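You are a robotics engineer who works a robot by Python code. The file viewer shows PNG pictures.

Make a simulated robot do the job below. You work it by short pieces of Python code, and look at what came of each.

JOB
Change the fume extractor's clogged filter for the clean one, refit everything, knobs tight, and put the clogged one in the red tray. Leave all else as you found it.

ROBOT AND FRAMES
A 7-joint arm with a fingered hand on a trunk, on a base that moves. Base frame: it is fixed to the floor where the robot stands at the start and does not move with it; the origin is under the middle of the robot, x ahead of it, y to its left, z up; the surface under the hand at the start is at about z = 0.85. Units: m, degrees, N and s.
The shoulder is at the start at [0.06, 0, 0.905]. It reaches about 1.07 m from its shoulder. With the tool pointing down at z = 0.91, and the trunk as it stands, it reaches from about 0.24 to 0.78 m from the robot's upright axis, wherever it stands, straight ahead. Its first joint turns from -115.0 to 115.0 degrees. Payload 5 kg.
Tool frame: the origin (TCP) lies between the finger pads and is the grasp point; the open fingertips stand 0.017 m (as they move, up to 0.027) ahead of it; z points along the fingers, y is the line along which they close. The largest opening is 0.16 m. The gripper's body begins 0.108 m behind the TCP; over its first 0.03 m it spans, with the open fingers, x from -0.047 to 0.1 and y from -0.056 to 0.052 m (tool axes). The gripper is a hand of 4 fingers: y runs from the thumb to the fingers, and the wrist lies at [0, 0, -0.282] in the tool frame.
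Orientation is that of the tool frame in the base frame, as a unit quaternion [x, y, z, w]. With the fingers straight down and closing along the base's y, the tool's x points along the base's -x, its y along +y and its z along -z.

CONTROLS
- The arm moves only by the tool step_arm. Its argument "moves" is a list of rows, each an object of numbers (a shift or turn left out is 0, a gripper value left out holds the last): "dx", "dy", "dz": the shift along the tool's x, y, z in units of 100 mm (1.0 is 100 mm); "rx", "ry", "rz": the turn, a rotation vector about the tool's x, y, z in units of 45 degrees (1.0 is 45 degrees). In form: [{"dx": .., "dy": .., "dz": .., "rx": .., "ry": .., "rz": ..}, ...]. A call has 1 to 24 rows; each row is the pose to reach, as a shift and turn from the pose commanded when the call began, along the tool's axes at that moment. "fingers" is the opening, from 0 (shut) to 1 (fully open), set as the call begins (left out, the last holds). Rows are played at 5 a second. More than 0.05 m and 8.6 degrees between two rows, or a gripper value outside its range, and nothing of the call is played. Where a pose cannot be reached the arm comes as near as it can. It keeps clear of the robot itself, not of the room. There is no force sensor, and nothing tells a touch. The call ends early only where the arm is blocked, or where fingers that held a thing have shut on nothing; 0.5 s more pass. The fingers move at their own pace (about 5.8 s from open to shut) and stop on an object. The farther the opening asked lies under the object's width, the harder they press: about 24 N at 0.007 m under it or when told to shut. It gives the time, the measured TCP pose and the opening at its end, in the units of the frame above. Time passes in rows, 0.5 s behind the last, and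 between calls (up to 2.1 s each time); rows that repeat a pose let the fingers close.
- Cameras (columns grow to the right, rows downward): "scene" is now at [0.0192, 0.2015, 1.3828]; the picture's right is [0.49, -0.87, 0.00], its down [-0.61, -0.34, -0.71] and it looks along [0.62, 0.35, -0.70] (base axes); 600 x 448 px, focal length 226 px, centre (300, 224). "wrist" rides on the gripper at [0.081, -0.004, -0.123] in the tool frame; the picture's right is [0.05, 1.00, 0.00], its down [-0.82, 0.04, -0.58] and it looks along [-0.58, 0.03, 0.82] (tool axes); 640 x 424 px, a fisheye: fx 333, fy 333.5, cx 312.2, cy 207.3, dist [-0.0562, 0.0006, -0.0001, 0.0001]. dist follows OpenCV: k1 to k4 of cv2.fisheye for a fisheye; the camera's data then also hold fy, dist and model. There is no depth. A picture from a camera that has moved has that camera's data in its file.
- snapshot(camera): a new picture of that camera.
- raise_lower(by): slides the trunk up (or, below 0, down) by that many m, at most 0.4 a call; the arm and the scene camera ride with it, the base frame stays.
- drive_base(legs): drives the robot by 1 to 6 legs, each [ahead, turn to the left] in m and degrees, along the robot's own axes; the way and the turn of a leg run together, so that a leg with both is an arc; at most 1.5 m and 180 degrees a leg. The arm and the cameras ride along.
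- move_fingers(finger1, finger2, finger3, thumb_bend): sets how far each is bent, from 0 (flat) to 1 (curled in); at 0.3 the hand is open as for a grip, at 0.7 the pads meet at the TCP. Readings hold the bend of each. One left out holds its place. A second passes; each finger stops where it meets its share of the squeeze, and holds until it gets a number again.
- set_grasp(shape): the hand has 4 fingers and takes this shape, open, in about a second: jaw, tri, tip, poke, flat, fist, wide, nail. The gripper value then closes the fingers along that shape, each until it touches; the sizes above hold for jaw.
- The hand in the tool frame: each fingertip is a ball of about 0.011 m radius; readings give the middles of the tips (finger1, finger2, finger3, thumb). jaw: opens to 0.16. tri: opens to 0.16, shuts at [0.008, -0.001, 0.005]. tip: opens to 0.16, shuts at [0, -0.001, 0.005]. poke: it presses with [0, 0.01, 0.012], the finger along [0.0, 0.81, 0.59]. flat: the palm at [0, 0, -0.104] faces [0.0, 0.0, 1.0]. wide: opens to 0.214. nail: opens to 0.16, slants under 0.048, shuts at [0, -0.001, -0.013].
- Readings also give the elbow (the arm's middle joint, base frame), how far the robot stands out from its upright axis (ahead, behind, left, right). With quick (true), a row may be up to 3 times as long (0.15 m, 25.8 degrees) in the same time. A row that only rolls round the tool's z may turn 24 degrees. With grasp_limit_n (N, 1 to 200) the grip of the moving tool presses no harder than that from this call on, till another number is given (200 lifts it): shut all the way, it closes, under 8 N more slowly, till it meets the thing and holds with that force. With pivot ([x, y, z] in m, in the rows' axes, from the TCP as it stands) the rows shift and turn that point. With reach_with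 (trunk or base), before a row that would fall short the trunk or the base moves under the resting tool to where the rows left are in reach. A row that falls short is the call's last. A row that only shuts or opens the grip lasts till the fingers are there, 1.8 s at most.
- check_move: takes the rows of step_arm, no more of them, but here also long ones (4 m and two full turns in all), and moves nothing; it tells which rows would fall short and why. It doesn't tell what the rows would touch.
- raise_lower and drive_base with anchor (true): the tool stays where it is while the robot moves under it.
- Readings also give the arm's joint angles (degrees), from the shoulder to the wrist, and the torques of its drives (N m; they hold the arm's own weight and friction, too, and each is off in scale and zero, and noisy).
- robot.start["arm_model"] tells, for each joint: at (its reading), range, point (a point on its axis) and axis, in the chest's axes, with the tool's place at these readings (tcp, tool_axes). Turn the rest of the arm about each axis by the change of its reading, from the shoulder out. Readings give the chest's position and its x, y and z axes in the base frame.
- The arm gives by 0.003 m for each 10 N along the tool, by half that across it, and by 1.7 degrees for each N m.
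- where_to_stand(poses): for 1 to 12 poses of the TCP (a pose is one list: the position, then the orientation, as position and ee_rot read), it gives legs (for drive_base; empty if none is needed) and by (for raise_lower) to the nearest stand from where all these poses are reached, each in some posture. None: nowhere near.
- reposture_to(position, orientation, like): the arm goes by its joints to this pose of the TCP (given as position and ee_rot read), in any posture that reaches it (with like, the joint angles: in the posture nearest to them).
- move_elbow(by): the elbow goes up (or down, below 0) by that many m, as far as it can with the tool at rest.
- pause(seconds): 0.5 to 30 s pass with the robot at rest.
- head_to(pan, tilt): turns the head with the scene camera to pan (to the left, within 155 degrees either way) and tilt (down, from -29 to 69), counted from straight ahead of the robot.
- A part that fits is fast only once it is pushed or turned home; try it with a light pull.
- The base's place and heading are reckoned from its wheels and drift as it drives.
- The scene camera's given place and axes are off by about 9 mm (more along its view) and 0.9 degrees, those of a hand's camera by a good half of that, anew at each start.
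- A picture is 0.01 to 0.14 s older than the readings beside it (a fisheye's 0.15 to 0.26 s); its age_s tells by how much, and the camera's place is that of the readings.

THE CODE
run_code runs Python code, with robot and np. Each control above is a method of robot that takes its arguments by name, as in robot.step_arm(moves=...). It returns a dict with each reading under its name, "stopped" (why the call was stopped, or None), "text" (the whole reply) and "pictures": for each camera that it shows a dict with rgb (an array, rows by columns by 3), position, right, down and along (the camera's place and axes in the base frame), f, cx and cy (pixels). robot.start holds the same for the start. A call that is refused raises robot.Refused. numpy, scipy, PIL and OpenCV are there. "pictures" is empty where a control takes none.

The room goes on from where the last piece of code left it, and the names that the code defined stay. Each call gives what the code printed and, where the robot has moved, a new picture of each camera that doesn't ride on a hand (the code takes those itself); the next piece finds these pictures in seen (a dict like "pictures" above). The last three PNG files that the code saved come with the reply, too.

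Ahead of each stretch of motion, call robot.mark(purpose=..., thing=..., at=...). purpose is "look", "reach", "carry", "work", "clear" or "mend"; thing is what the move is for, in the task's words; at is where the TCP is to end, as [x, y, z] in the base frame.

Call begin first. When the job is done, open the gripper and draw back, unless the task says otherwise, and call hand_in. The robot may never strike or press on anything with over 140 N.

Request:
begin()

```text
The code runs in /workdir/runs/start0.
time: 0.0
position: [0.5671, 0.2753, 1.1416]
ee_rot: [0.001, 1.0, 0.0, 0.001]
opening: 0.1599
shape: jaw
bend: [0.3, 0.3, 0.3, 0.3]
fingertips: [[0.0298, 0.0897, 0.0067], [0.0, 0.09, 0.0068], [-0.0302, 0.0904, 0.0068], [0.0, -0.0915, 0.004]]
joint angles: [-28.8, 33.2, -1.0, 29.2, -71.5, 161.7, -133.9]
joint torques: [1.71, -29.05, -1.64, -8.42, -0.07, 0.32, -0.21]
elbow: [0.2739, 0.116, 1.2044]
trunk travel left (down, up): [-0.514, 0.476]
robot x, y, heading: [-0.0007, 0.0046, 0.0]
stands out: [0.633, 0.302, 0.377, 0.345]
chest position: [0.0003, -0.0003, 0.9045]
chest axes: [[1.0, 0.0, -0.0001], [0.0, 1.0, -0.0002], [0.0001, 0.0002, 1.0]]
head pan, tilt: [29.5, 44.5]
at 0 s; pictures: scene
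```

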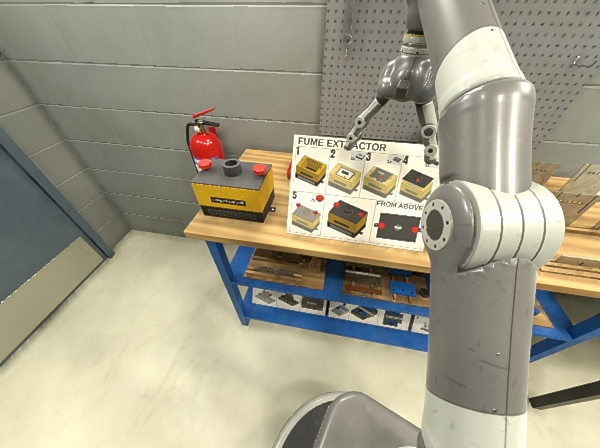

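```python
from PIL import Image
import cv2, json
print(robot.start.keys())
print(robot.start['arm_model'])
def snap(cam,name=None,scale=2):
    r=robot.snapshot(camera=cam)
    p=r['pictures'][cam]
    if name:
        Image.fromarray(p['rgb']).resize((p['rgb'].shape[1]*scale,p['rgb'].shape[0]*scale),Image.LANCZOS).save(name)
    return p
def crop(p,box,name,scale=5):
    im=Image.fromarray(p['rgb']).crop(box)
    im.resize((im.width*scale,im.height*scale),Image.LANCZOS).save(name)
s0=snap('scene','s0.png')
w0=snap('wrist','w0.png')
crop(s0,(170,110,450,270),'c0.png',5)
print({k:v for k,v in s0.items() if k!='rgb'})
print({k:v for k,v in w0.items() if k!='rgb'})
```

```text
dict_keys(['stopped', 'text', 'time', 'position', 'ee_rot', 'opening', 'shape', 'bend', 'fingertips', 'joint angles', 'joint torques', 'elbow', 'trunk travel left (down, up)', 'robot x, y, heading', 'stands out', 'chest position', 'chest axes', 'head pan, tilt', 'pictures', 'arm_model'])
{'at': [-28.75, 33.24, -1.0, 29.15, -71.49, 161.69, -133.9], 'range': [[-112.0, 112.0], [-18.0, 155.0], [-147.0, 147.0], [2.0, 147.0], [-164.0, 164.0], [-164.0, 164.0], [-172.0, 172.0]], 'point': [[0.0599, -0.0001, -0.0999], [0.0599, -0.0001, 0.0001], [0.1157, 0.0304, 0.0971], [0.2752, 0.1171, 0.302], [0.3571, 0.1615, 0.3954], [0.5658, 0.2735, 0.5193], [0.5659, 0.2736, 0.4493]], 'axis': [[0.0001, 0.0002, -1.0], [-0.481, 0.8767, 0.0001], [0.4805, 0.2636, 0.8364], [-0.4682, 0.8836, -0.0094], [0.7809, 0.4187, 0.4635], [0.6014, 0.6245, -0.4983], [0.0015, 0.0016, -1.0]], 'slides': [False, False, False, False, False, False, False], 'tcp': [0.5662, 0.2739, 0.2375], 'tool_axes': [[-1.0, 0.0003, -0.0015], [0.0004, 1.0, 0.0016], [0.0015, 0.0016, -1.0]]}
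{'position': array([0.0192, 0.2015, 1.3828]), 'right': array([ 4.919e-01, -8.707e-01,  1.000e-04]), 'down': array([-0.6102, -0.3448, -0.7133]), 'along': array([ 0.621 ,  0.3508, -0.7009]), 'f': 226.3, 'cx': 300.0, 'cy': 224.0, 'age_s': 0.041}
{'position': array([0.485 , 0.2698, 1.266 ]), 'right': array([-5.010e-02,  9.988e-01,  9.000e-04]), 'down': array([0.8134, 0.0403, 0.5802]), 'along': array([ 0.5795,  0.0297, -0.8145]), 'f': 333.0, 'cx': 312.2, 'cy': 207.3, 'fy': 333.5, 'dist': array([-0.0562,  0.0006, -0.0001,  0.0001]), 'model': 'fisheye', 'age_s': 0.167}
at 0 s; pictures: s0.png, w0.png, c0.png
```

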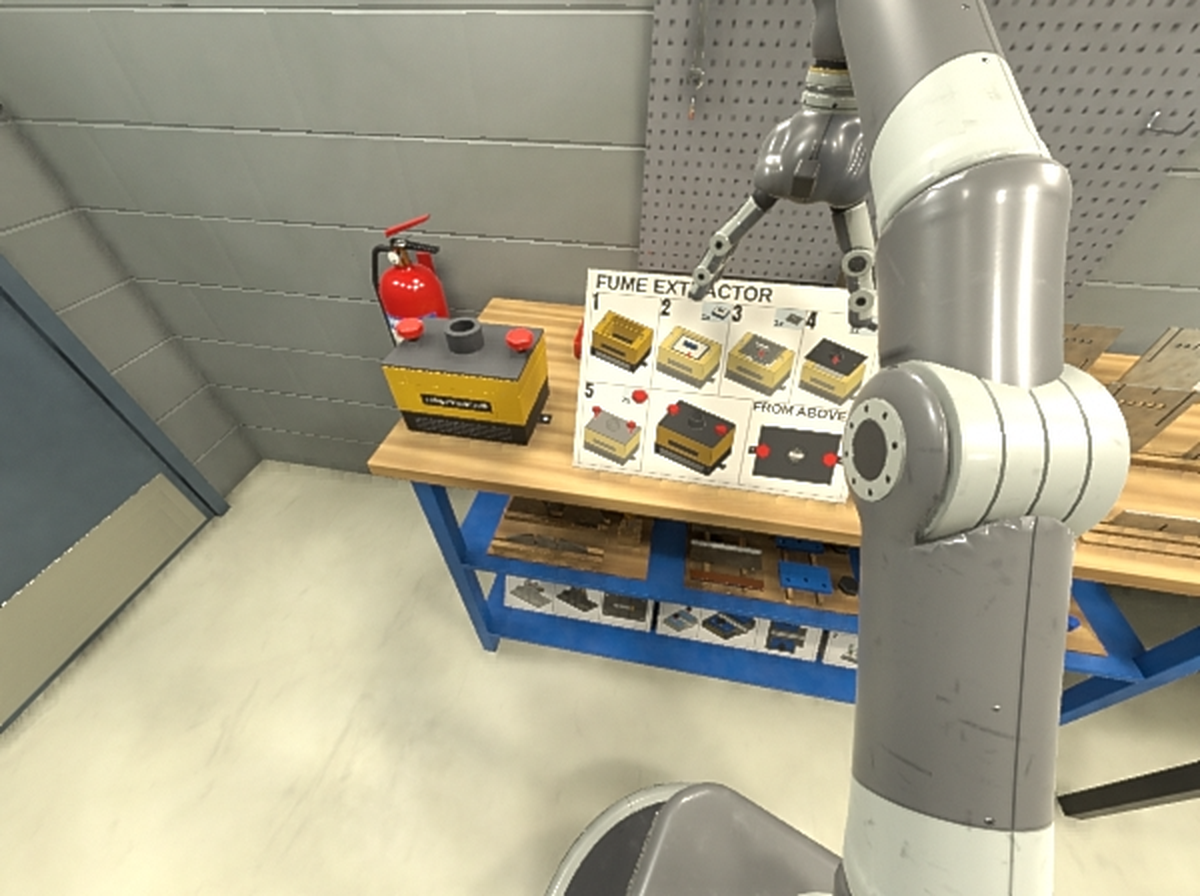

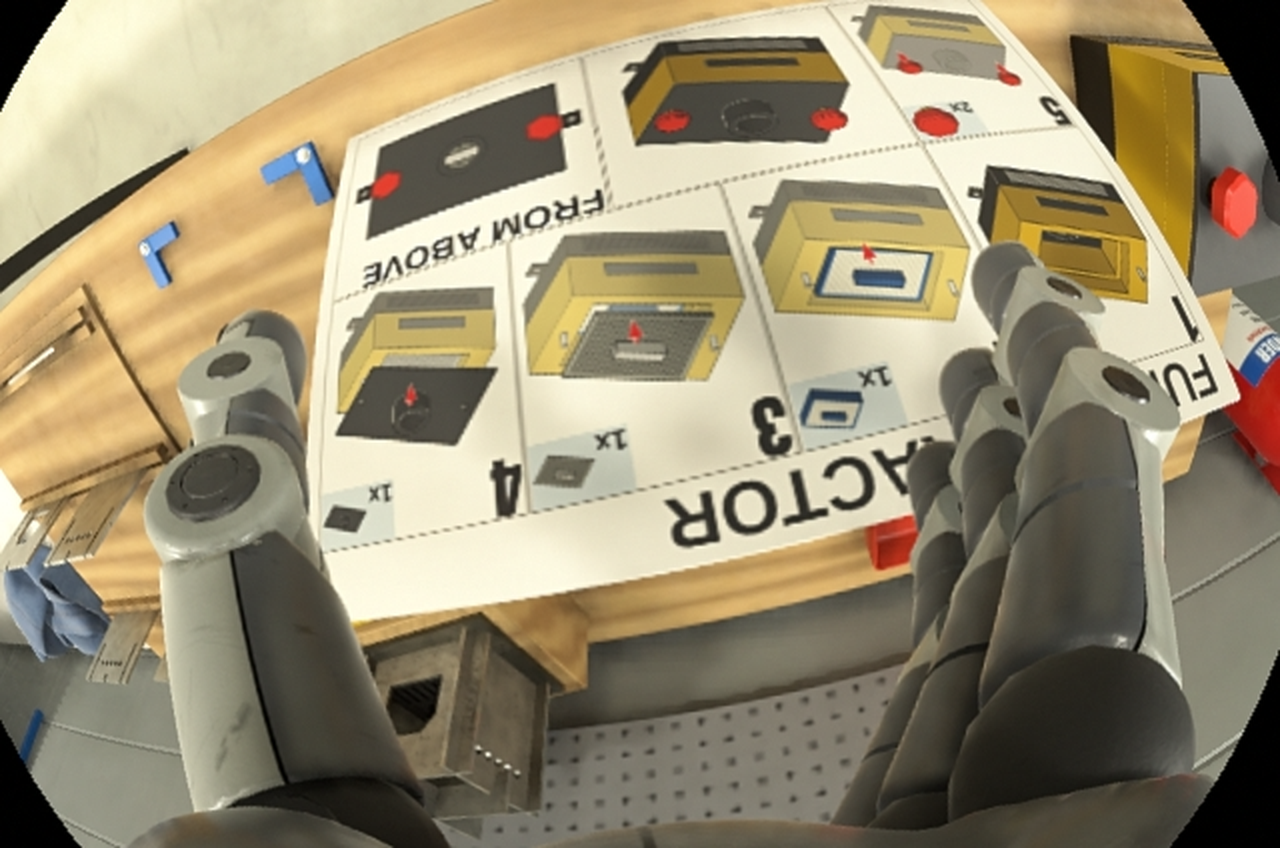

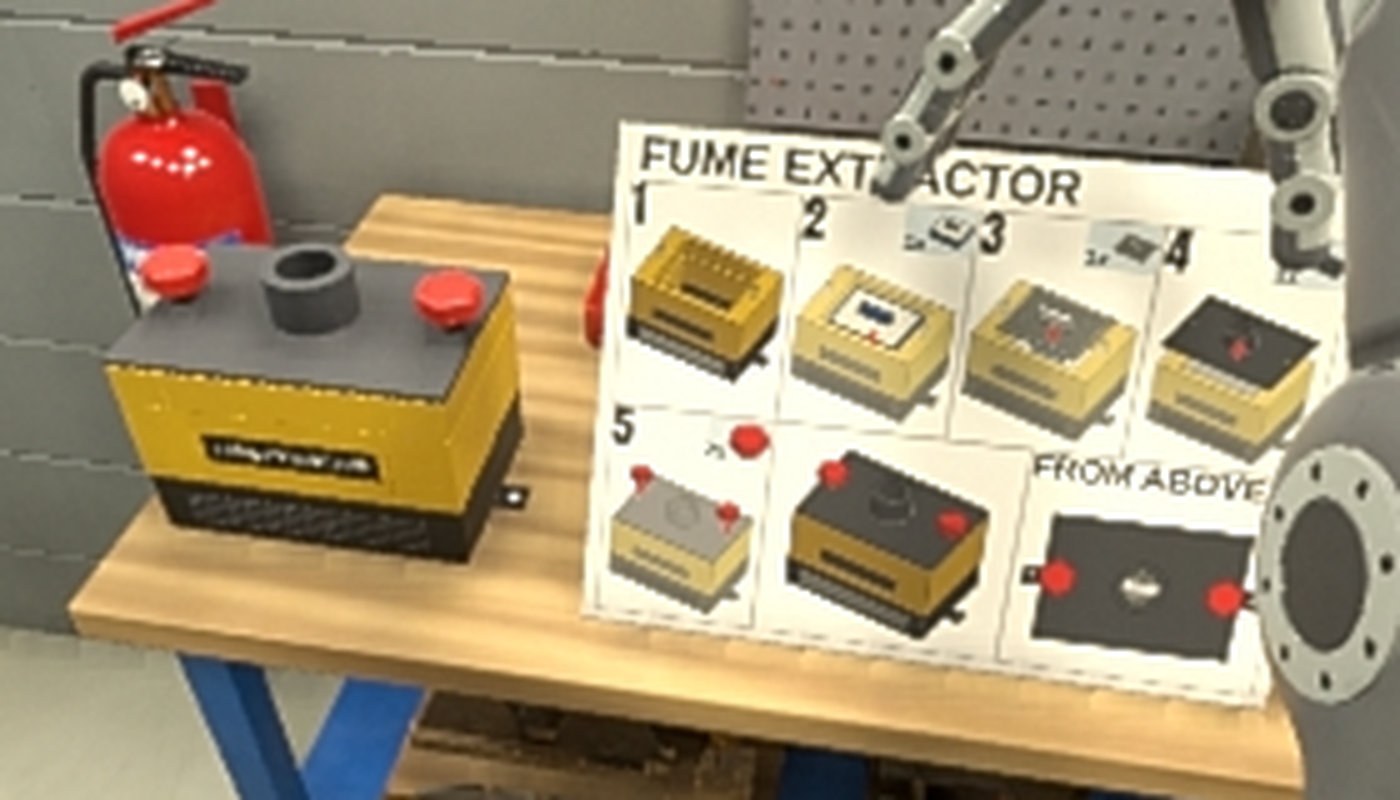

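```python
def ray(p,u,v):
    if p.get('model')=='fisheye':
        K=np.array([[p['f'],0,p['cx']],[0,p['fy'],p['cy']],[0,0,1.]])
        xd=(u-p['cx'])/p['f']; yd=(v-p['cy'])/p['fy']; td=np.hypot(xd,yd)
        k=p['dist']; t=td
        for _ in range(30):
            t=t-(t*(1+k[0]*t**2+k[1]*t**4+k[2]*t**6+k[3]*t**8)-td)/(1+3*k[0]*t**2+5*k[1]*t**4+7*k[2]*t**6+9*k[3]*t**8)
        if td<1e-9: c=np.array([0,0,1.])
        else: c=np.array([np.sin(t)*xd/td,np.sin(t)*yd/td,np.cos(t)])
    else:
        c=np.array([(u-p['cx'])/p['f'],(v-p['cy'])/p['f'],1.])
    d=c[0]*np.array(p['right'])+c[1]*np.array(p['down'])+c[2]*np.array(p['along'])
    return np.array(p['position']),d/np.linalg.norm(d)
def atz(p,u,v,z):
    o,d=ray(p,u,v); return o+d*(z-o[2])/d[2]
def proj(p,X):
    X=np.array(X,float)-np.array(p['position'])
    c=np.array([X@p['right'],X@p['down'],X@p['along']])
    if p.get('model')=='fisheye':
        r=np.hypot(c[0],c[1]); t=np.arctan2(r,c[2]); k=p['dist']
        td=t*(1+k[0]*t**2+k[1]*t**4+k[2]*t**6+k[3]*t**8)
        return np.array([p['cx']+p['f']*td*c[0]/max(r,1e-12),p['cy']+p['fy']*td*c[1]/max(r,1e-12)])
    return np.array([p['cx']+p['f']*c[0]/c[2],p['cy']+p['f']*c[1]/c[2]])
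def tri(obs):
    A=np.zeros((3,3));b=np.zeros(3);rs=[]
    for p,u,v in obs:
        o,d=ray(p,u,v);M=np.eye(3)-np.outer(d,d);A+=M;b+=M@o;rs.append((o,M))
    X=np.linalg.solve(A,b)
    return X,[float(np.linalg.norm(M@(X-o))) for o,M in rs]
np.set_printoptions(precision=4,suppress=True)
im=Image.fromarray(w0['rgb']).crop((140,0,640,320)).rotate(180)
im.resize((1500,960),Image.LANCZOS).save('c1.png')
for n,uv in dict(benchFL=(184,231),benchBL=(246,149),frontmid=(428,268),exFL=(204,215),exFR=(264,222),cardL=(287,233),cardR=(423,250)).items():
    print(n,atz(s0,*uv,0.85))
print(tri([(s0,259.5,169),(w0,617,101)]))
print('card TL',tri([(s0,294,134.5),(w0,620,200)]))
print('card BR',tri([(s0,423,250.5),(w0,175,69)]))
```

```text
benchFL [0.2771 0.781  0.85  ]
benchBL [0.8288 0.9732 0.85  ]
frontmid [0.5146 0.069  0.85  ]
exFL [0.3651 0.7829 0.85  ]
exFR [0.4396 0.5792 0.85  ]
cardL [0.4345 0.4843 0.85  ]
cardR [0.5761 0.0912 0.85  ]
(array([0.4969, 0.6165, 1.0149]), [0.002200302553073148, 0.002200302553073409])
card TL (array([0.5681, 0.5326, 1.116 ]), [0.003998299997489709, 0.003998299997489933])
card BR (array([0.5643, 0.0941, 0.8585]), [0.0014789285696403007, 0.0014789285696403002])
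at 0 s; pictures: c1.png
```

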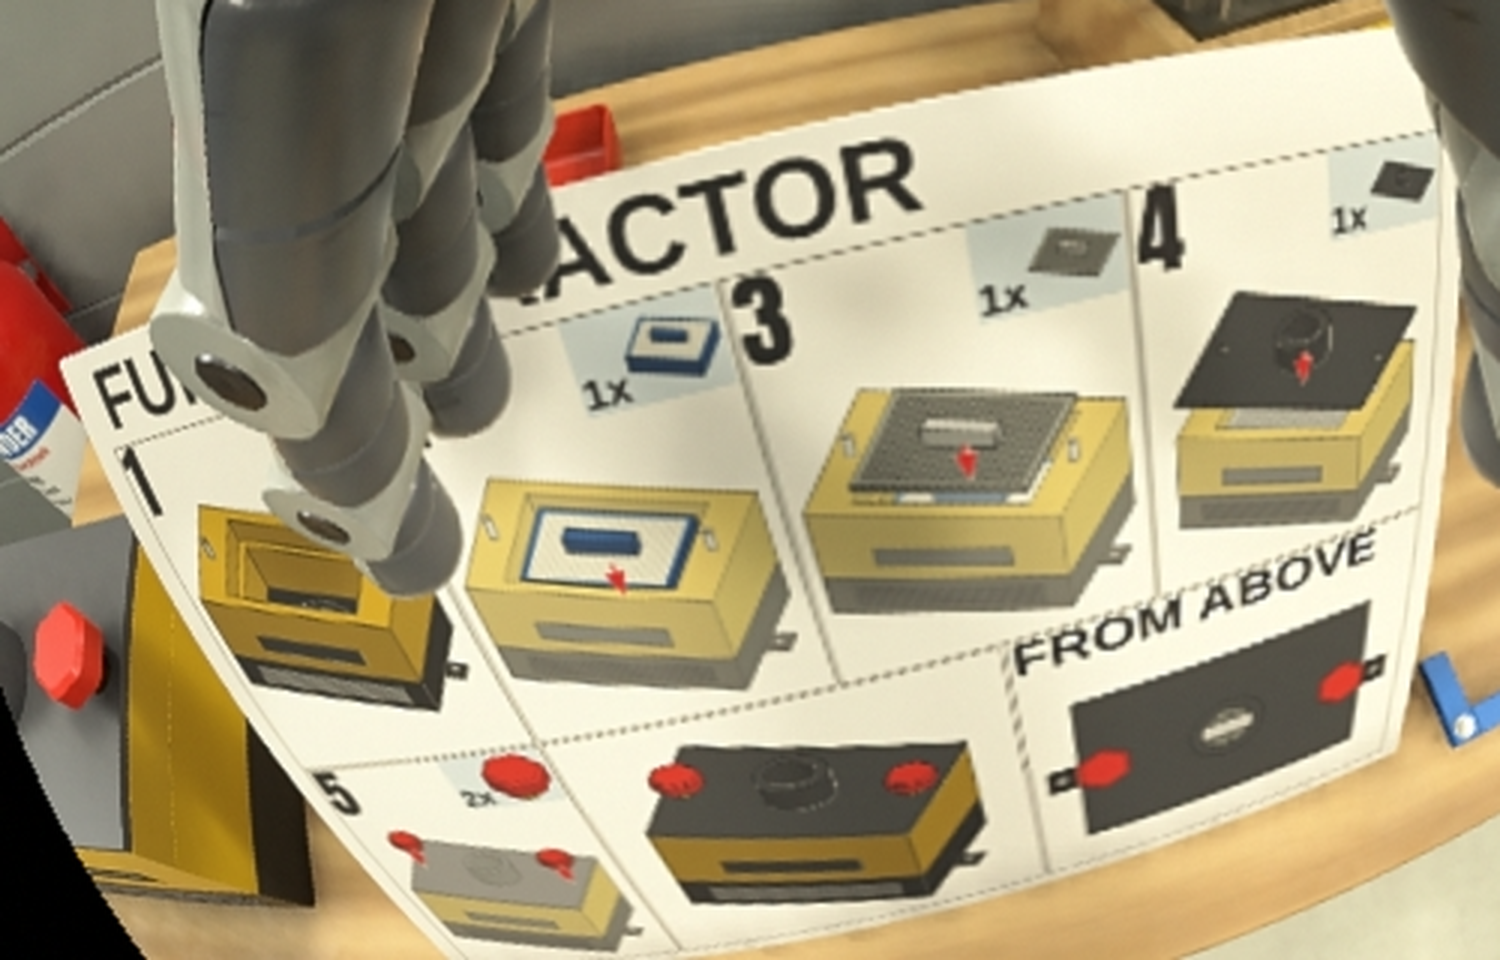

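```python
robot.mark(purpose="look",thing="red tray and clean filter behind the card",at=[0.567,0.275,1.44])
r=robot.raise_lower(by=0.30)
print(r['text'])
s1=snap('scene','s1.png'); w1=snap('wrist','w1.png')
```

```text
time: 3.9
position: [0.5674, 0.2741, 1.4426]
ee_rot: [0.001, 1.0, 0.0, 0.001]
opening: 0.1599
shape: jaw
bend: [0.3, 0.3, 0.3, 0.3]
fingertips: [[0.0292, 0.0903, 0.0061], [-0.0007, 0.0899, 0.0053], [-0.03, 0.0899, 0.0064], [0.0, -0.0915, 0.004]]
joint angles: [-28.6, 33.3, -0.5, 29.1, -71.7, 161.5, -133.6]
joint torques: [1.46, -29.19, -1.08, -8.69, -0.12, 0.43, -0.21]
elbow: [0.2761, 0.1184, 1.5078]
trunk travel left (down, up): [-0.814, 0.176]
robot x, y, heading: [-0.0007, 0.0046, 0.0]
stands out: [0.633, 0.302, 0.377, 0.345]
chest position: [0.0001, -0.0002, 1.2059]
chest axes: [[1.0, 0.0, -0.0002], [0.0, 1.0, -0.0003], [0.0002, 0.0003, 1.0]]
head pan, tilt: [29.5, 44.5]
at 4 s; pictures: scene, s1.png, w1.png
```

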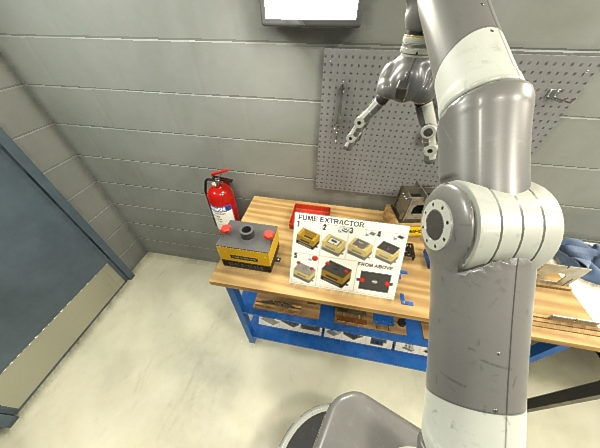

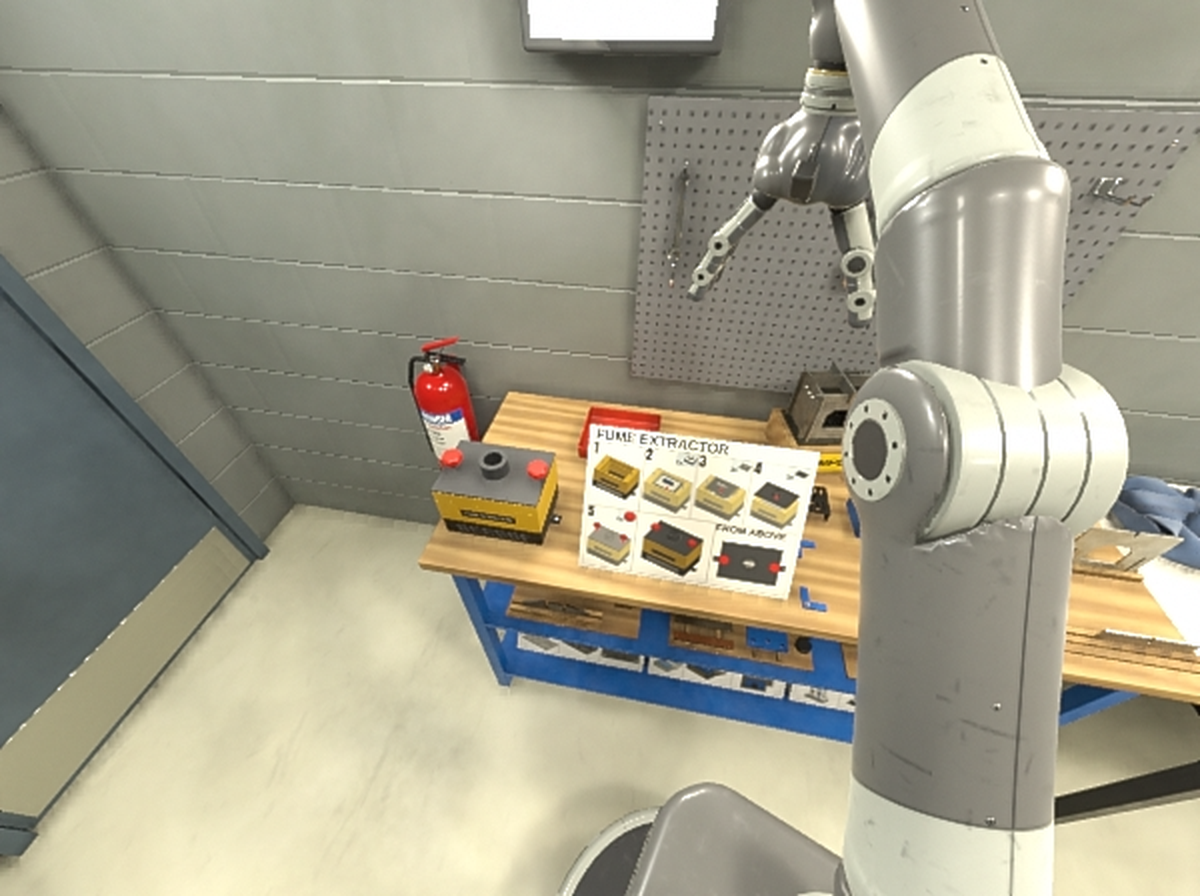

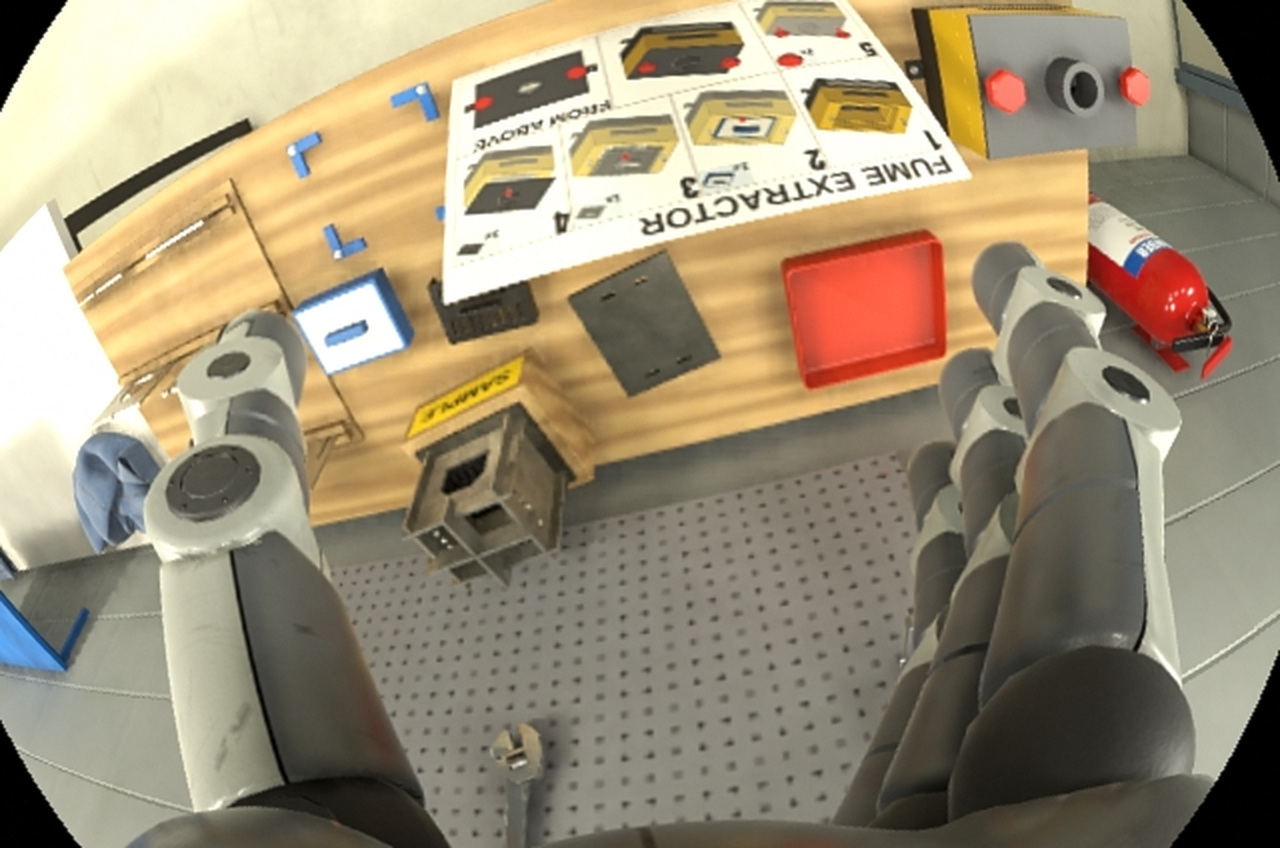

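```python
def projN(p,X):
    X=np.asarray(X,float)-np.array(p['position'])
    c=np.stack([X@p['right'],X@p['down'],X@p['along']],-1)
    if p.get('model')=='fisheye':
        r=np.hypot(c[...,0],c[...,1]); t=np.arctan2(r,c[...,2]); k=p['dist']
        td=t*(1+k[0]*t**2+k[1]*t**4+k[2]*t**6+k[3]*t**8); r=np.maximum(r,1e-12)
        return np.stack([p['cx']+p['f']*td*c[...,0]/r,p['cy']+p['fy']*td*c[...,1]/r],-1)
    zz=np.where(c[...,2]>1e-3,c[...,2],1e-3)
    return np.stack([p['cx']+p['f']*c[...,0]/zz,p['cy']+p['f']*c[...,1]/zz],-1)
def ortho(p,z,x0,x1,y0,y1,res,name=None,grid=0.05):
    # up = +x, left = +y
    xs=np.arange(x1,x0,-res); ys=np.arange(y1,y0,-res)
    X=np.stack(np.meshgrid(xs,ys,indexing='ij')+[np.full((len(xs),len(ys)),z)] if isinstance(np.meshgrid(xs,ys),list) else list(np.meshgrid(xs,ys,indexing='ij'))+[np.full((len(xs),len(ys)),z)],-1)
    uv=(projN(p,X)-0.5).astype(np.float32)
    im=cv2.remap(np.ascontiguousarray(p['rgb']),uv[...,0],uv[...,1],cv2.INTER_CUBIC)
    raw=im.copy()
    if grid:
        ov=im.copy()
        for x in np.arange(np.ceil(x0/grid)*grid,x1,grid):
            r_=int(round((x1-x)/res)); cv2.line(ov,(0,r_),(im.shape[1],r_),(0,255,255),1); 
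        for y in np.arange(np.ceil(y0/grid)*grid,y1,grid):
            c_=int(round((y1-y)/res)); cv2.line(ov,(c_,0),(c_,im.shape[0]),(0,255,255),1)
        im=cv2.addWeighted(ov,0.35,im,0.65,0)
        for x in np.arange(np.ceil(x0/grid)*grid,x1,grid):
            cv2.putText(im,'%.2f'%x,(2,int(round((x1-x)/res))-2),cv2.FONT_HERSHEY_SIMPLEX,0.4,(0,255,0),1)
        for y in np.arange(np.ceil(y0/grid)*grid,y1,grid):
            cv2.putText(im,'%.2f'%y,(int(round((y1-y)/res))+2,12),cv2.FONT_HERSHEY_SIMPLEX,0.4,(0,255,0),1)
    if name: Image.fromarray(im).save(name)
    return raw
ortho(w1,0.855,0.2,1.25,-0.35,1.05,0.001,'o1.png')
print('knobR',tri([(s0,259.5,169),(w0,617,101),(w1,503,45),(s1,269,234)]))
print('knobL',tri([(s0,205,163.5),(w1,567.5,43),(s1,226,228)]))
print('spigot',tri([(s0,231.5,163),(w1,541,43.5),(s1,246.5,229)]))
print('cardTR',tri([(w0,176,311),(w1,222,151.5),(s1,410,226)]))
print('cardTL',tri([(w0,620,200),(w1,486,88.5),(s1,295,212),(s0,294,134.5)]))
print('blue screw',tri([(w0,151.5,77.5),(w1,210.5,45.5)]), tri([(w0,72,123.5),(w1,145.5,75.5)]))
crop(w1,(120,90,300,230),'c1.png',7)
crop(w1,(440,0,600,110),'c2.png',8)
```

```text
knobR (array([0.4957, 0.6158, 1.0173]), [0.0035806351498894966, 0.0016253662532354286, 0.004242220632914478, 0.0024141655677301643])
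knobL (array([0.4361, 0.7874, 1.0176]), [0.0038366565238215087, 0.0032123600852859706, 0.0020979673072700645])
spigot (array([0.4642, 0.6994, 1.0303]), [0.004613646523539433, 0.0033365533516921263, 0.0025190132332484623])
cardTR (array([0.7192, 0.1461, 1.101 ]), [0.013032370680539715, 0.00863648314916692, 0.0069035807641896875])
cardTL (array([0.5688, 0.5352, 1.1159]), [0.0028383978597535655, 0.0041273931895996424, 0.0013181578984249025, 0.00540271750102323])
blue screw (array([0.5718, 0.0584, 0.8584]), [0.0007920579537438145, 0.00079205795374375]) (array([ 0.6287, -0.1093,  0.8587]), [0.0002800545417397372, 0.00028005454173994746])
at 4 s; pictures: o1.png, c1.png, c2.png
```

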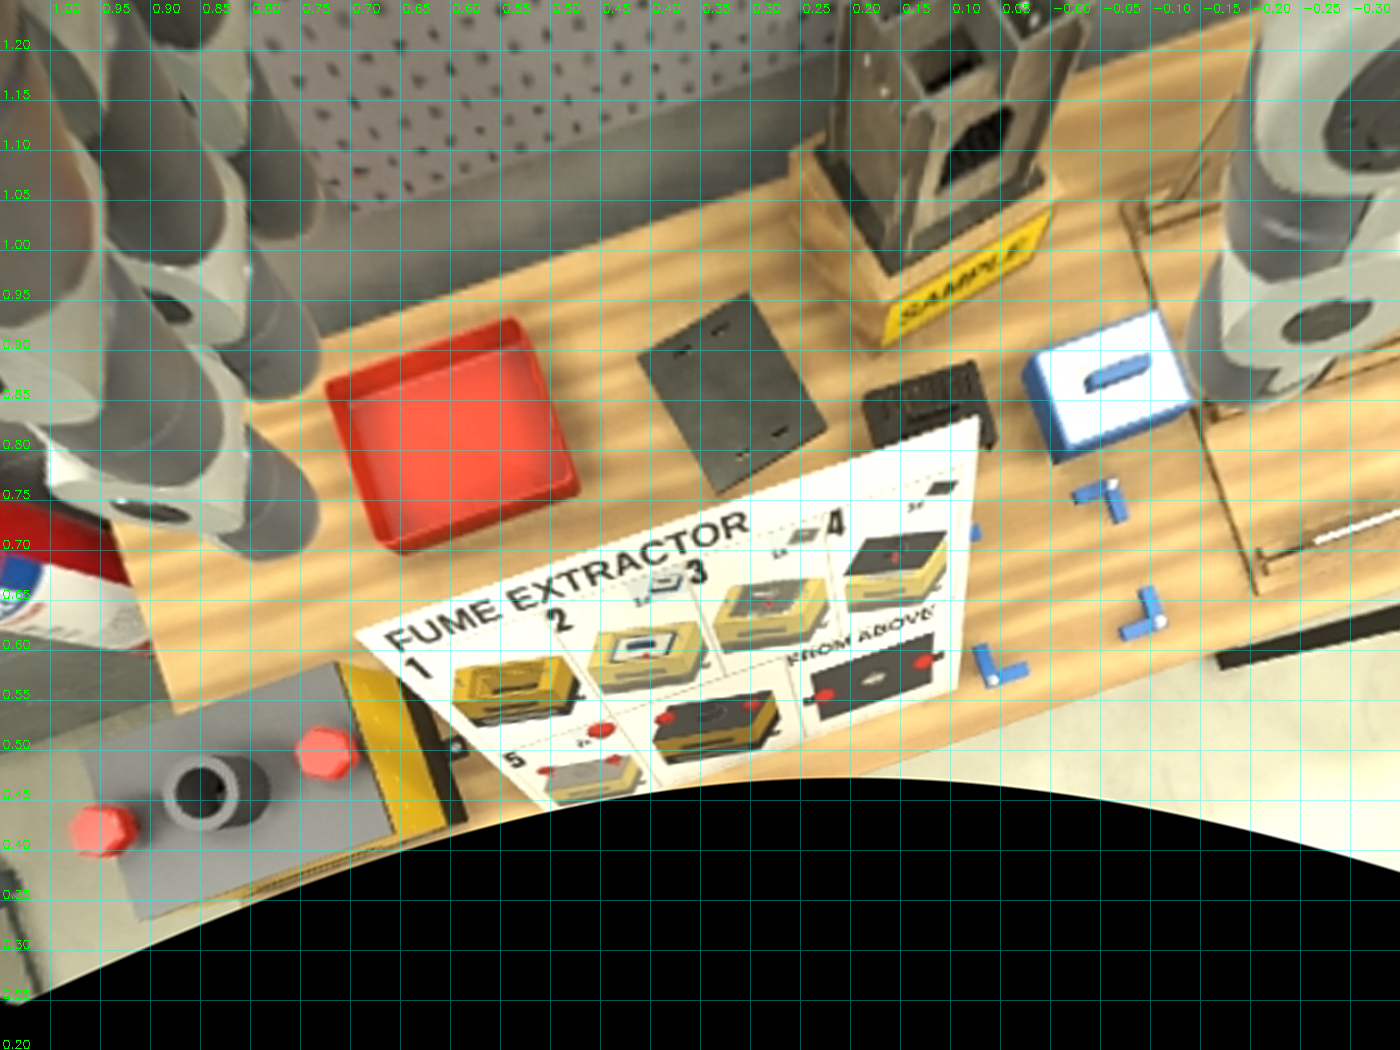

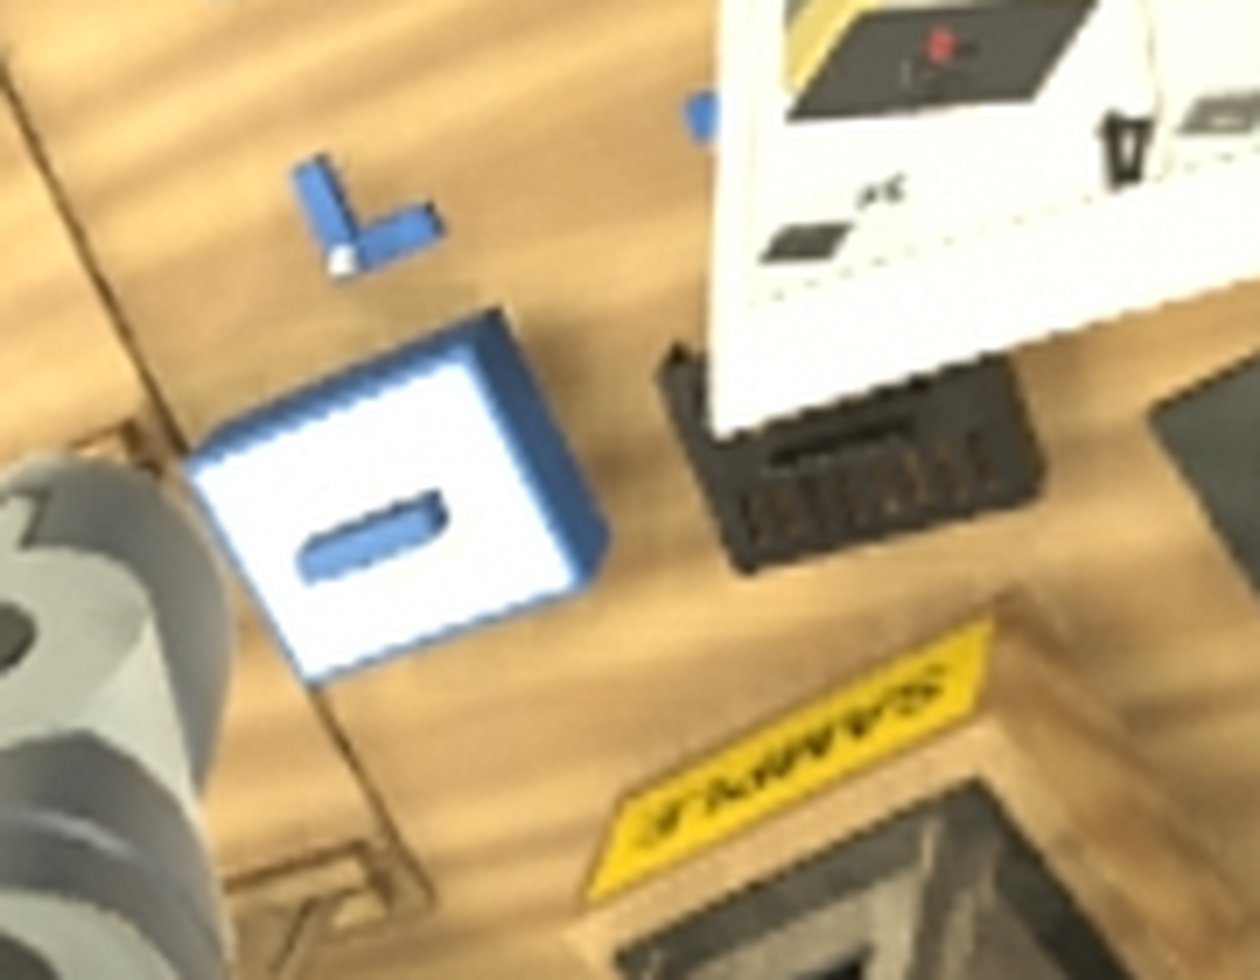

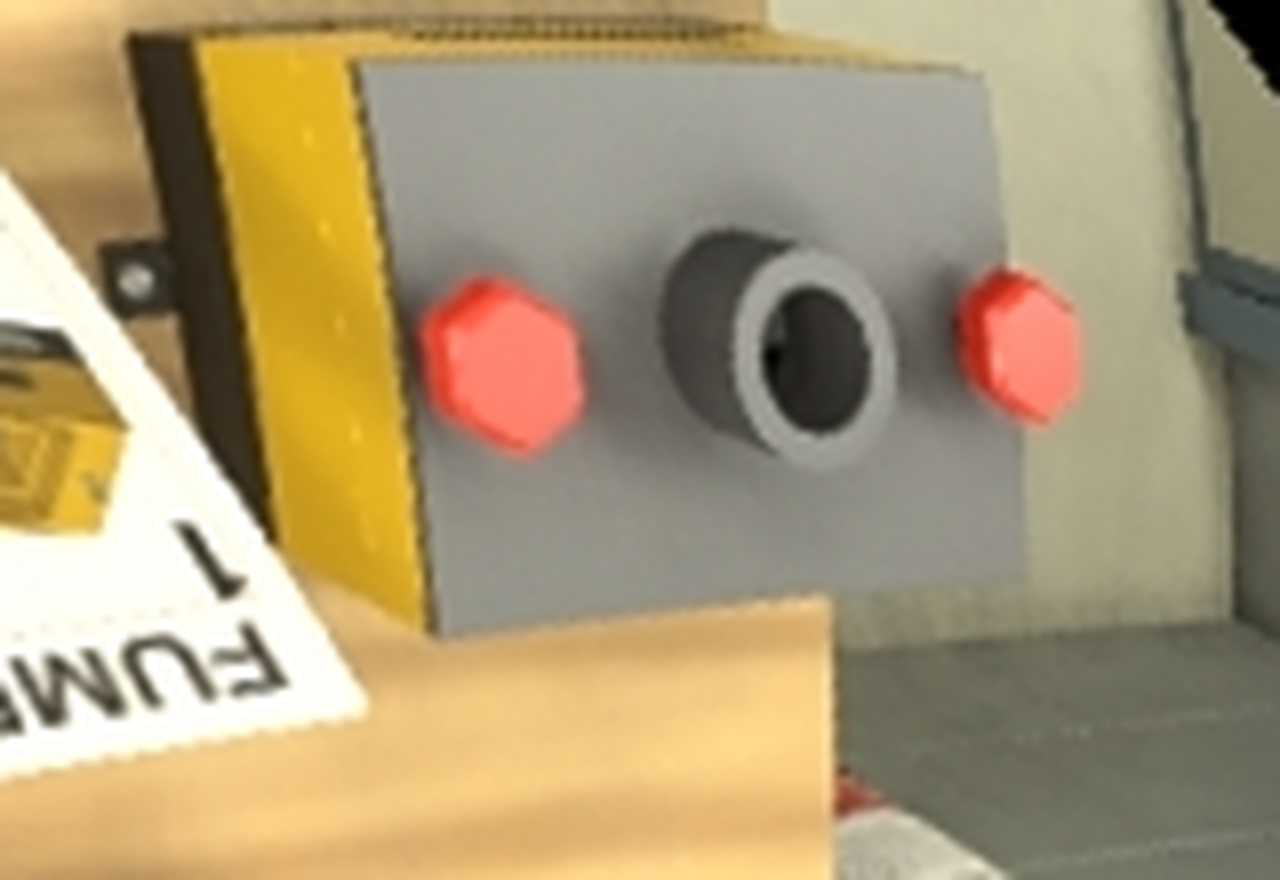

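```python
crop(s0,(170,220,470,448),'c0.png',4)
crop(s1,(170,260,470,448),'c1.png',4)
from scipy.spatial.transform import Rotation as Rot
TH=np.radians(19.3)
EU=np.array([np.cos(TH),np.sin(TH),0]);EV=np.array([-np.sin(TH),np.cos(TH),0])
def B(u,v,z): return u*EU+v*EV+np.array([0,0,z])
def UV(X): return np.array([X@EU,X@EV,X[2]])
def Rdown(yaw): return Rot.from_euler('z',yaw,degrees=True)*Rot.from_quat([0,1,0,0])
print('leg foot',[UV(atz(s0,245,325,0)),UV(atz(s1,252,342,0))])
for z in (0.2,0.25,0.3,0.35,0.4):
    print(z,[np.round(atz(s0,*uv,z)[:2],3) for uv in [(335,392),(300,406),(274,446)]],[np.round(atz(s1,*uv,z)[:2],3) for uv in [(328,404),(300,418),(280,446)]])
poses=[list(B(*t))+list(Rdown(19+90).as_quat()) for t in [(0.786,-0.326,0.90),(0.96,0.286,0.9),(0.97,0.5,0.88),(0.672,0.6,1.01),(0.672,0.505,1.2),(0.56,0.5,0.87)]]
print(robot.where_to_stand(poses=poses))
```

```text
leg foot [array([0.5613, 0.6042, 0.    ]), array([0.5632, 0.6075, 0.    ])]
0.2 [array([0.254, 0.163]), array([0.14, 0.27]), array([-0.01 ,  0.297])] [array([0.249, 0.165]), array([0.13 , 0.264]), array([-0.003,  0.296])]
0.25 [array([0.244, 0.165]), array([0.135, 0.267]), array([-0.008,  0.293])] [array([0.241, 0.166]), array([0.126, 0.262]), array([-0.002,  0.293])]
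0.3 [array([0.234, 0.166]), array([0.13 , 0.264]), array([-0.007,  0.289])] [array([0.234, 0.167]), array([0.122, 0.26 ]), array([-0.002,  0.29 ])]
0.35 [array([0.224, 0.168]), array([0.125, 0.261]), array([-0.006,  0.285])] [array([0.226, 0.169]), array([0.119, 0.258]), array([-0.001,  0.287])]
0.4 [array([0.214, 0.17 ]), array([0.12 , 0.258]), array([-0.005,  0.28 ])] [array([0.218, 0.17 ]), array([0.115, 0.256]), array([-0.   ,  0.284])]
{'stopped': None, 'text': 'legs: None\nby: None', 'legs': None, 'by': None, 'pictures': {}}
at 4 s; pictures: scene, c0.png, c1.png
```

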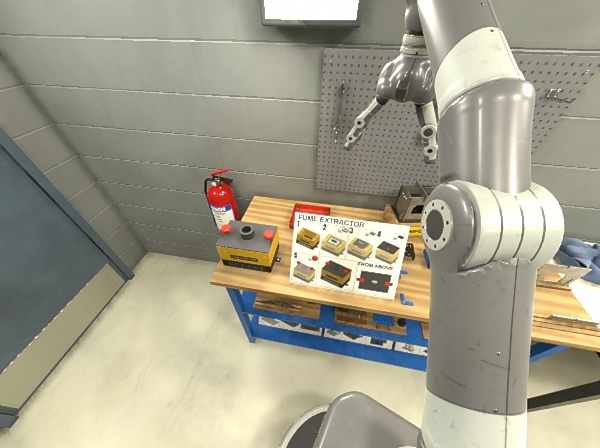

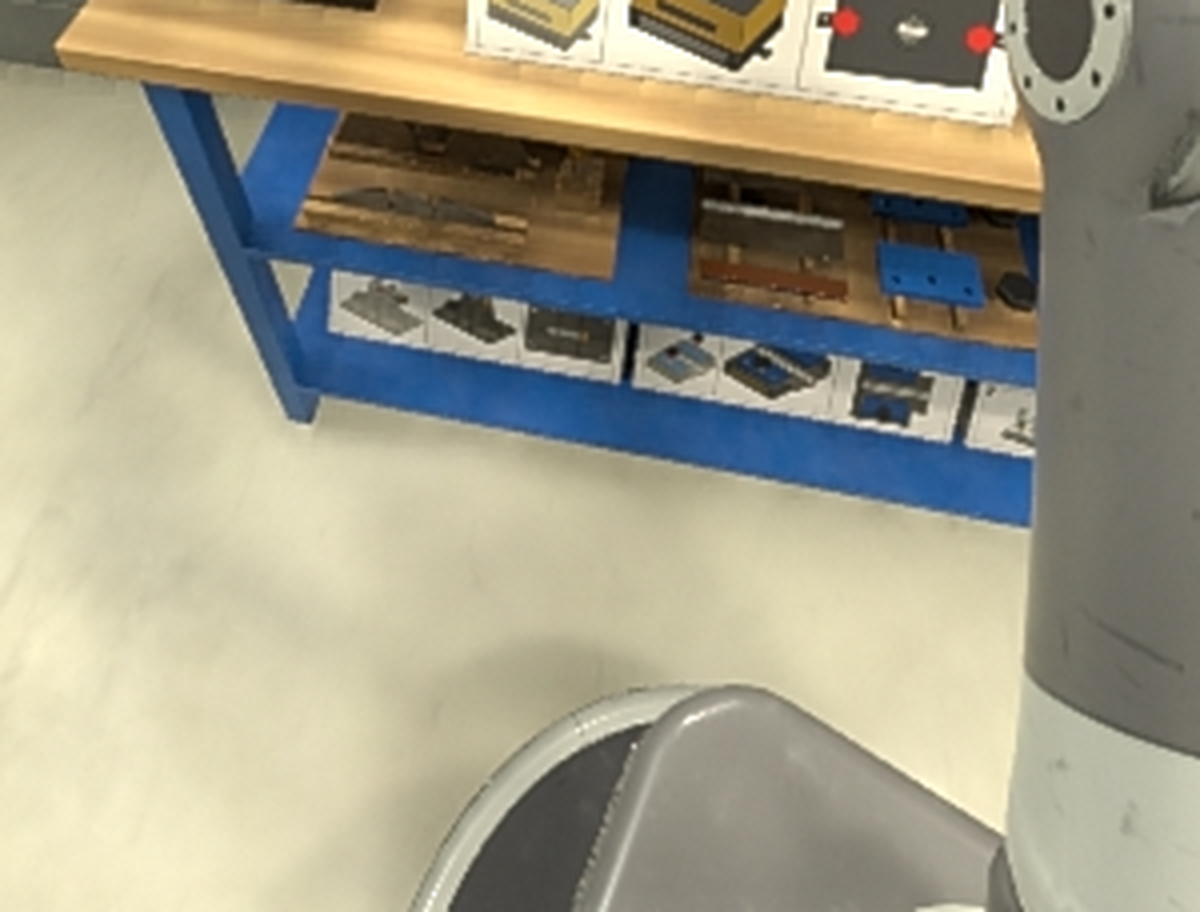

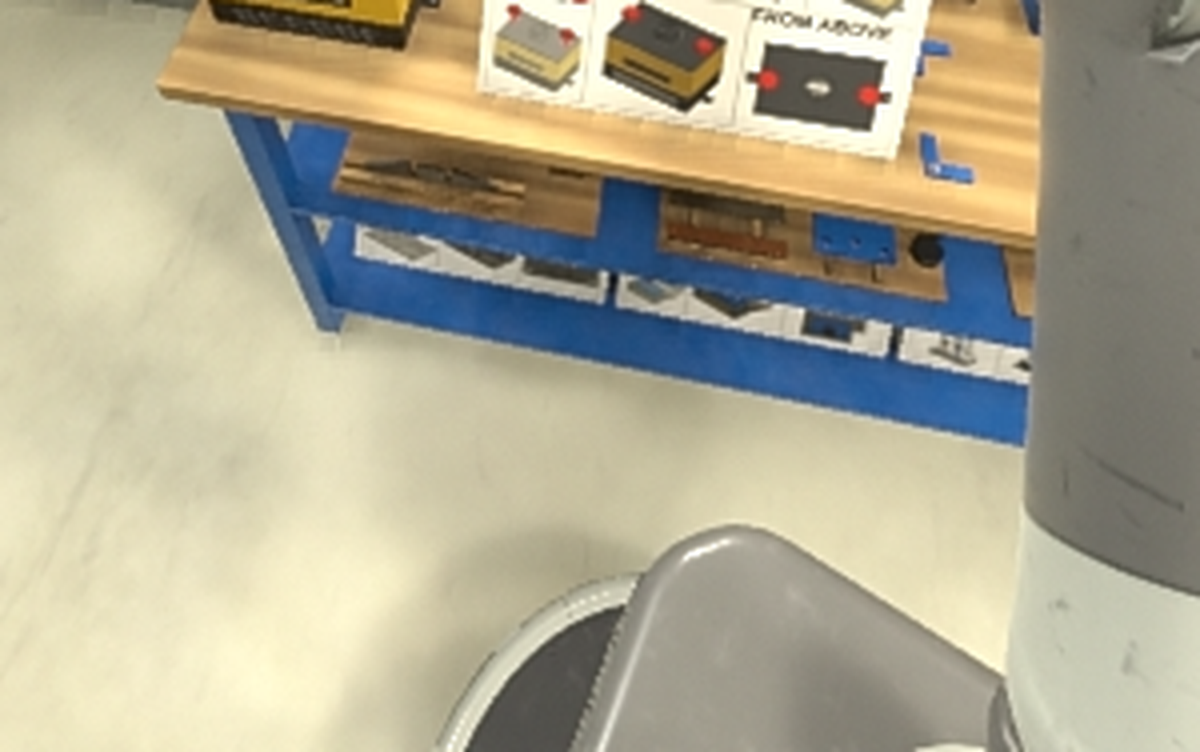

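```python
AM=robot.start['arm_model']
Q0=np.array(AM['at']);PT=np.array(AM['point']);AX=np.array(AM['axis']);AX/=np.linalg.norm(AX,axis=1)[:,None]
RNG=np.array(AM['range'])
R00=Rot.from_matrix(np.array(AM['tool_axes']).T)
def fk(q,full=False):
    R=np.eye(3);t=np.zeros(3);pts=[]
    for i in range(7):
        pts.append(R@PT[i]+t)
        Ri=Rot.from_rotvec(AX[i]*np.radians(q[i]-Q0[i])).as_matrix()
        t=R@(PT[i]-Ri@PT[i])+t; R=R@Ri
    p=R@np.array(AM['tcp'])+t
    if full: return p,Rot.from_matrix(R)*R00,np.array(pts)
    return p,Rot.from_matrix(R)*R00
from scipy.optimize import least_squares
def ik(p,R,chestp,chestyaw,q0,w3=0.002):
    C=Rot.from_euler('z',chestyaw,degrees=True)
    pc=C.inv().apply(np.array(p)-chestp);Rc=C.inv()*R
    def f(q):
        a,b=fk(q); return np.r_[(a-pc)*100,(b*Rc.inv()).as_rotvec()*20,w3*q[2]]
    lo=RNG[:,0].copy();hi=RNG[:,1].copy();lo[6]=-720;hi[6]=720
    s=least_squares(f,np.clip(q0,lo+.01,hi-.01),bounds=(lo,hi))
    return s.x,np.linalg.norm(s.fun[:6])
print('clean handle',UV(atz(w1,173.5,166.7,0.905)))
print('clean corners',[UV(atz(w1,120+a/7,90+b/7,0.887)) for a,b in [(185,462),(470,338),(590,588),(305,690)]], UV(atz(w1,120+500/7,90+310/7,0.85)))
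print('tray',[UV(atz(w1,a/2,b/2,0.885)) for a,b in [(781,262),(938,230),(946,354),(806,390)]])
print('lid',[UV(atz(w1,440+a/8,b/8,0.993)) for a,b in [(358,62),(985,75),(1030,578),(438,635)]])
print('card',UV(np.array([0.5688,0.5352,1.1159])),UV(atz(s0,287,233,0.855)),UV(np.array([0.5643,0.0941,0.8585])))
cp=B(0.21,0.18,1.28);cy=19.3+20
for n,t in dict(clean=(0.786,-0.30,0.90),cleanup=(0.75,-0.30,1.2),tray=(0.95,0.286,0.9),trayup=(0.95,0.35,1.1),far=(0.96,0.5,0.88),kl=(0.672,0.6,1.01),kr=(0.672,0.415,1.01),up=(0.672,0.505,1.2),front=(0.56,0.5,0.87)).items():
    q,e=ik(B(*t),Rdown(19.3+90),cp,cy,np.array([0,50,0,60,-70,120,-40.]))
    print(n,np.round(q),round(e,3))
```

```text
clean handle [ 0.7876 -0.3199  0.905 ]
clean corners [array([ 0.7415, -0.3902,  0.887 ]), array([ 0.738 , -0.2614,  0.887 ]), array([ 0.8389, -0.2616,  0.887 ]), array([ 0.842 , -0.3914,  0.887 ])] [ 0.7427 -0.2654  0.85  ]
tray [array([0.858 , 0.1879, 0.885 ]), array([0.8593, 0.3851, 0.885 ]), array([1.0337, 0.3874, 0.885 ]), array([1.0366, 0.1909, 0.885 ])]
lid [array([0.5981, 0.4077, 0.993 ]), array([0.5989, 0.6244, 0.993 ]), array([0.7458, 0.6243, 0.993 ]), array([0.744 , 0.4068, 0.993 ])]
card [0.7137 0.3171 1.1159] [0.5656 0.3123 0.855 ] [ 0.5637 -0.0977  0.8585]
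clean [  64.   70.   -0.   55.  -17.   64. -241.] 0.0
cleanup [  66.   45.   -0.   57.  -28.   93. -254.] 0.0
tray [  13.   65.    0.   66.  -15.   57. -188.] 0.0
trayup [   8.   50.   -0.   63.  -23.   79. -190.] 0.0
far [  -3.   80.    0.   37.  -21.   74. -177.] 0.0
kl [ -25.   39.    0.   98.  -13.   49. -148.] 0.0
kr [  -8.   28.    0.  120.  -10.   37. -162.] 0.0
up [ -17.   16.    0.  103.  -20.   71. -163.] 0.0
front [ -26.   45.    0.  124.   -4.   14. -138.] 0.0
at 4 s; pictures: none, as the robot has not moved
```

```python
def sim_legs(legs,x=0,y=0,h=0):
    for a,t in legs:
        n=100
        for i in range(n):
            h+=np.radians(t)/n/2; x+=a/n*np.cos(h); y+=a/n*np.sin(h); h+=np.radians(t)/n/2
    return x,y,np.degrees(h)
goal=B(0.205,0.17,0)
s=least_squares(lambda p:np.array(sim_legs([[0,p[0]],[p[1],p[2]]]))-np.array([goal[0],goal[1],19.3+22]),[77,0.27,-38],x_scale=[10,.1,10])
legs=[[0,float(s.x[0])],[float(s.x[1]),float(s.x[2])]];print(legs,sim_legs(legs))
hand=goal+Rot.from_euler('z',41.3,degrees=True).apply([0.567,0.274,1.443])
robot.mark(purpose="reach",thing="fume extractor",at=[float(a) for a in hand])
r=robot.drive_base(legs=legs);print(r['text'])
robot.mark(purpose="look",thing="fume extractor",at=[float(a) for a in r['position']])
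r=robot.head_to(pan=-5,tilt=52);print(r['text'])
s2=snap('scene','s2.png'); w2=snap('wrist','w2.png')
```

```text
[[0, 76.63568020953845], [0.27058490507835087, -35.335680215576524]] (np.float64(0.13729175204714014), np.float64(0.22820160931563246), np.float64(41.29999999396217))
time: 9.6
position: [0.3802, 0.8082, 1.4415]
ee_rot: [-0.355, 0.935, 0.001, 0.0]
opening: 0.1599
shape: jaw
bend: [0.3, 0.3, 0.3, 0.3]
fingertips: [[0.0292, 0.0903, 0.0061], [-0.0007, 0.0899, 0.0053], [-0.03, 0.0899, 0.0064], [0.0, -0.0915, 0.004]]
joint angles: [-28.5, 33.1, -0.4, 29.5, -71.1, 160.9, -133.0]
joint torques: [1.18, -28.11, -1.26, -7.97, -0.15, 0.4, -0.13]
elbow: [0.266, 0.4946, 1.5094]
trunk travel left (down, up): [-0.815, 0.175]
robot x, y, heading: [0.138, 0.227, 41.5]
stands out: [0.633, 0.302, 0.376, 0.345]
chest position: [0.1387, 0.2287, 1.2059]
chest axes: [[0.7474, 0.6644, -0.0004], [-0.6644, 0.7474, -0.0001], [0.0003, 0.0003, 1.0]]
head pan, tilt: [29.5, 44.5]
time: 11.0
position: [0.3797, 0.808, 1.4417]
ee_rot: [-0.355, 0.935, 0.001, 0.0]
opening: 0.1599
shape: jaw
bend: [0.3, 0.3, 0.3, 0.3]
fingertips: [[0.0292, 0.0903, 0.0061], [-0.0007, 0.0899, 0.0053], [-0.03, 0.0899, 0.0064], [0.0, -0.0915, 0.004]]
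joint angles: [-28.5, 33.1, -0.4, 29.6, -71.1, 160.9, -133.0]
joint torques: [1.48, -28.07, -1.79, -8.72, -0.24, 0.38, -0.22]
elbow: [0.266, 0.4946, 1.5094]
trunk travel left (down, up): [-0.815, 0.175]
robot x, y, heading: [0.138, 0.227, 41.5]
stands out: [0.633, 0.302, 0.376, 0.345]
chest position: [0.1383, 0.2285, 1.2059]
chest axes: [[0.7473, 0.6644, -0.0001], [-0.6644, 0.7473, -0.0002], [-0.0001, 0.0002, 1.0]]
head pan, tilt: [-5.1, 52.0]
at 11 s; pictures: scene, s2.png, w2.png
```

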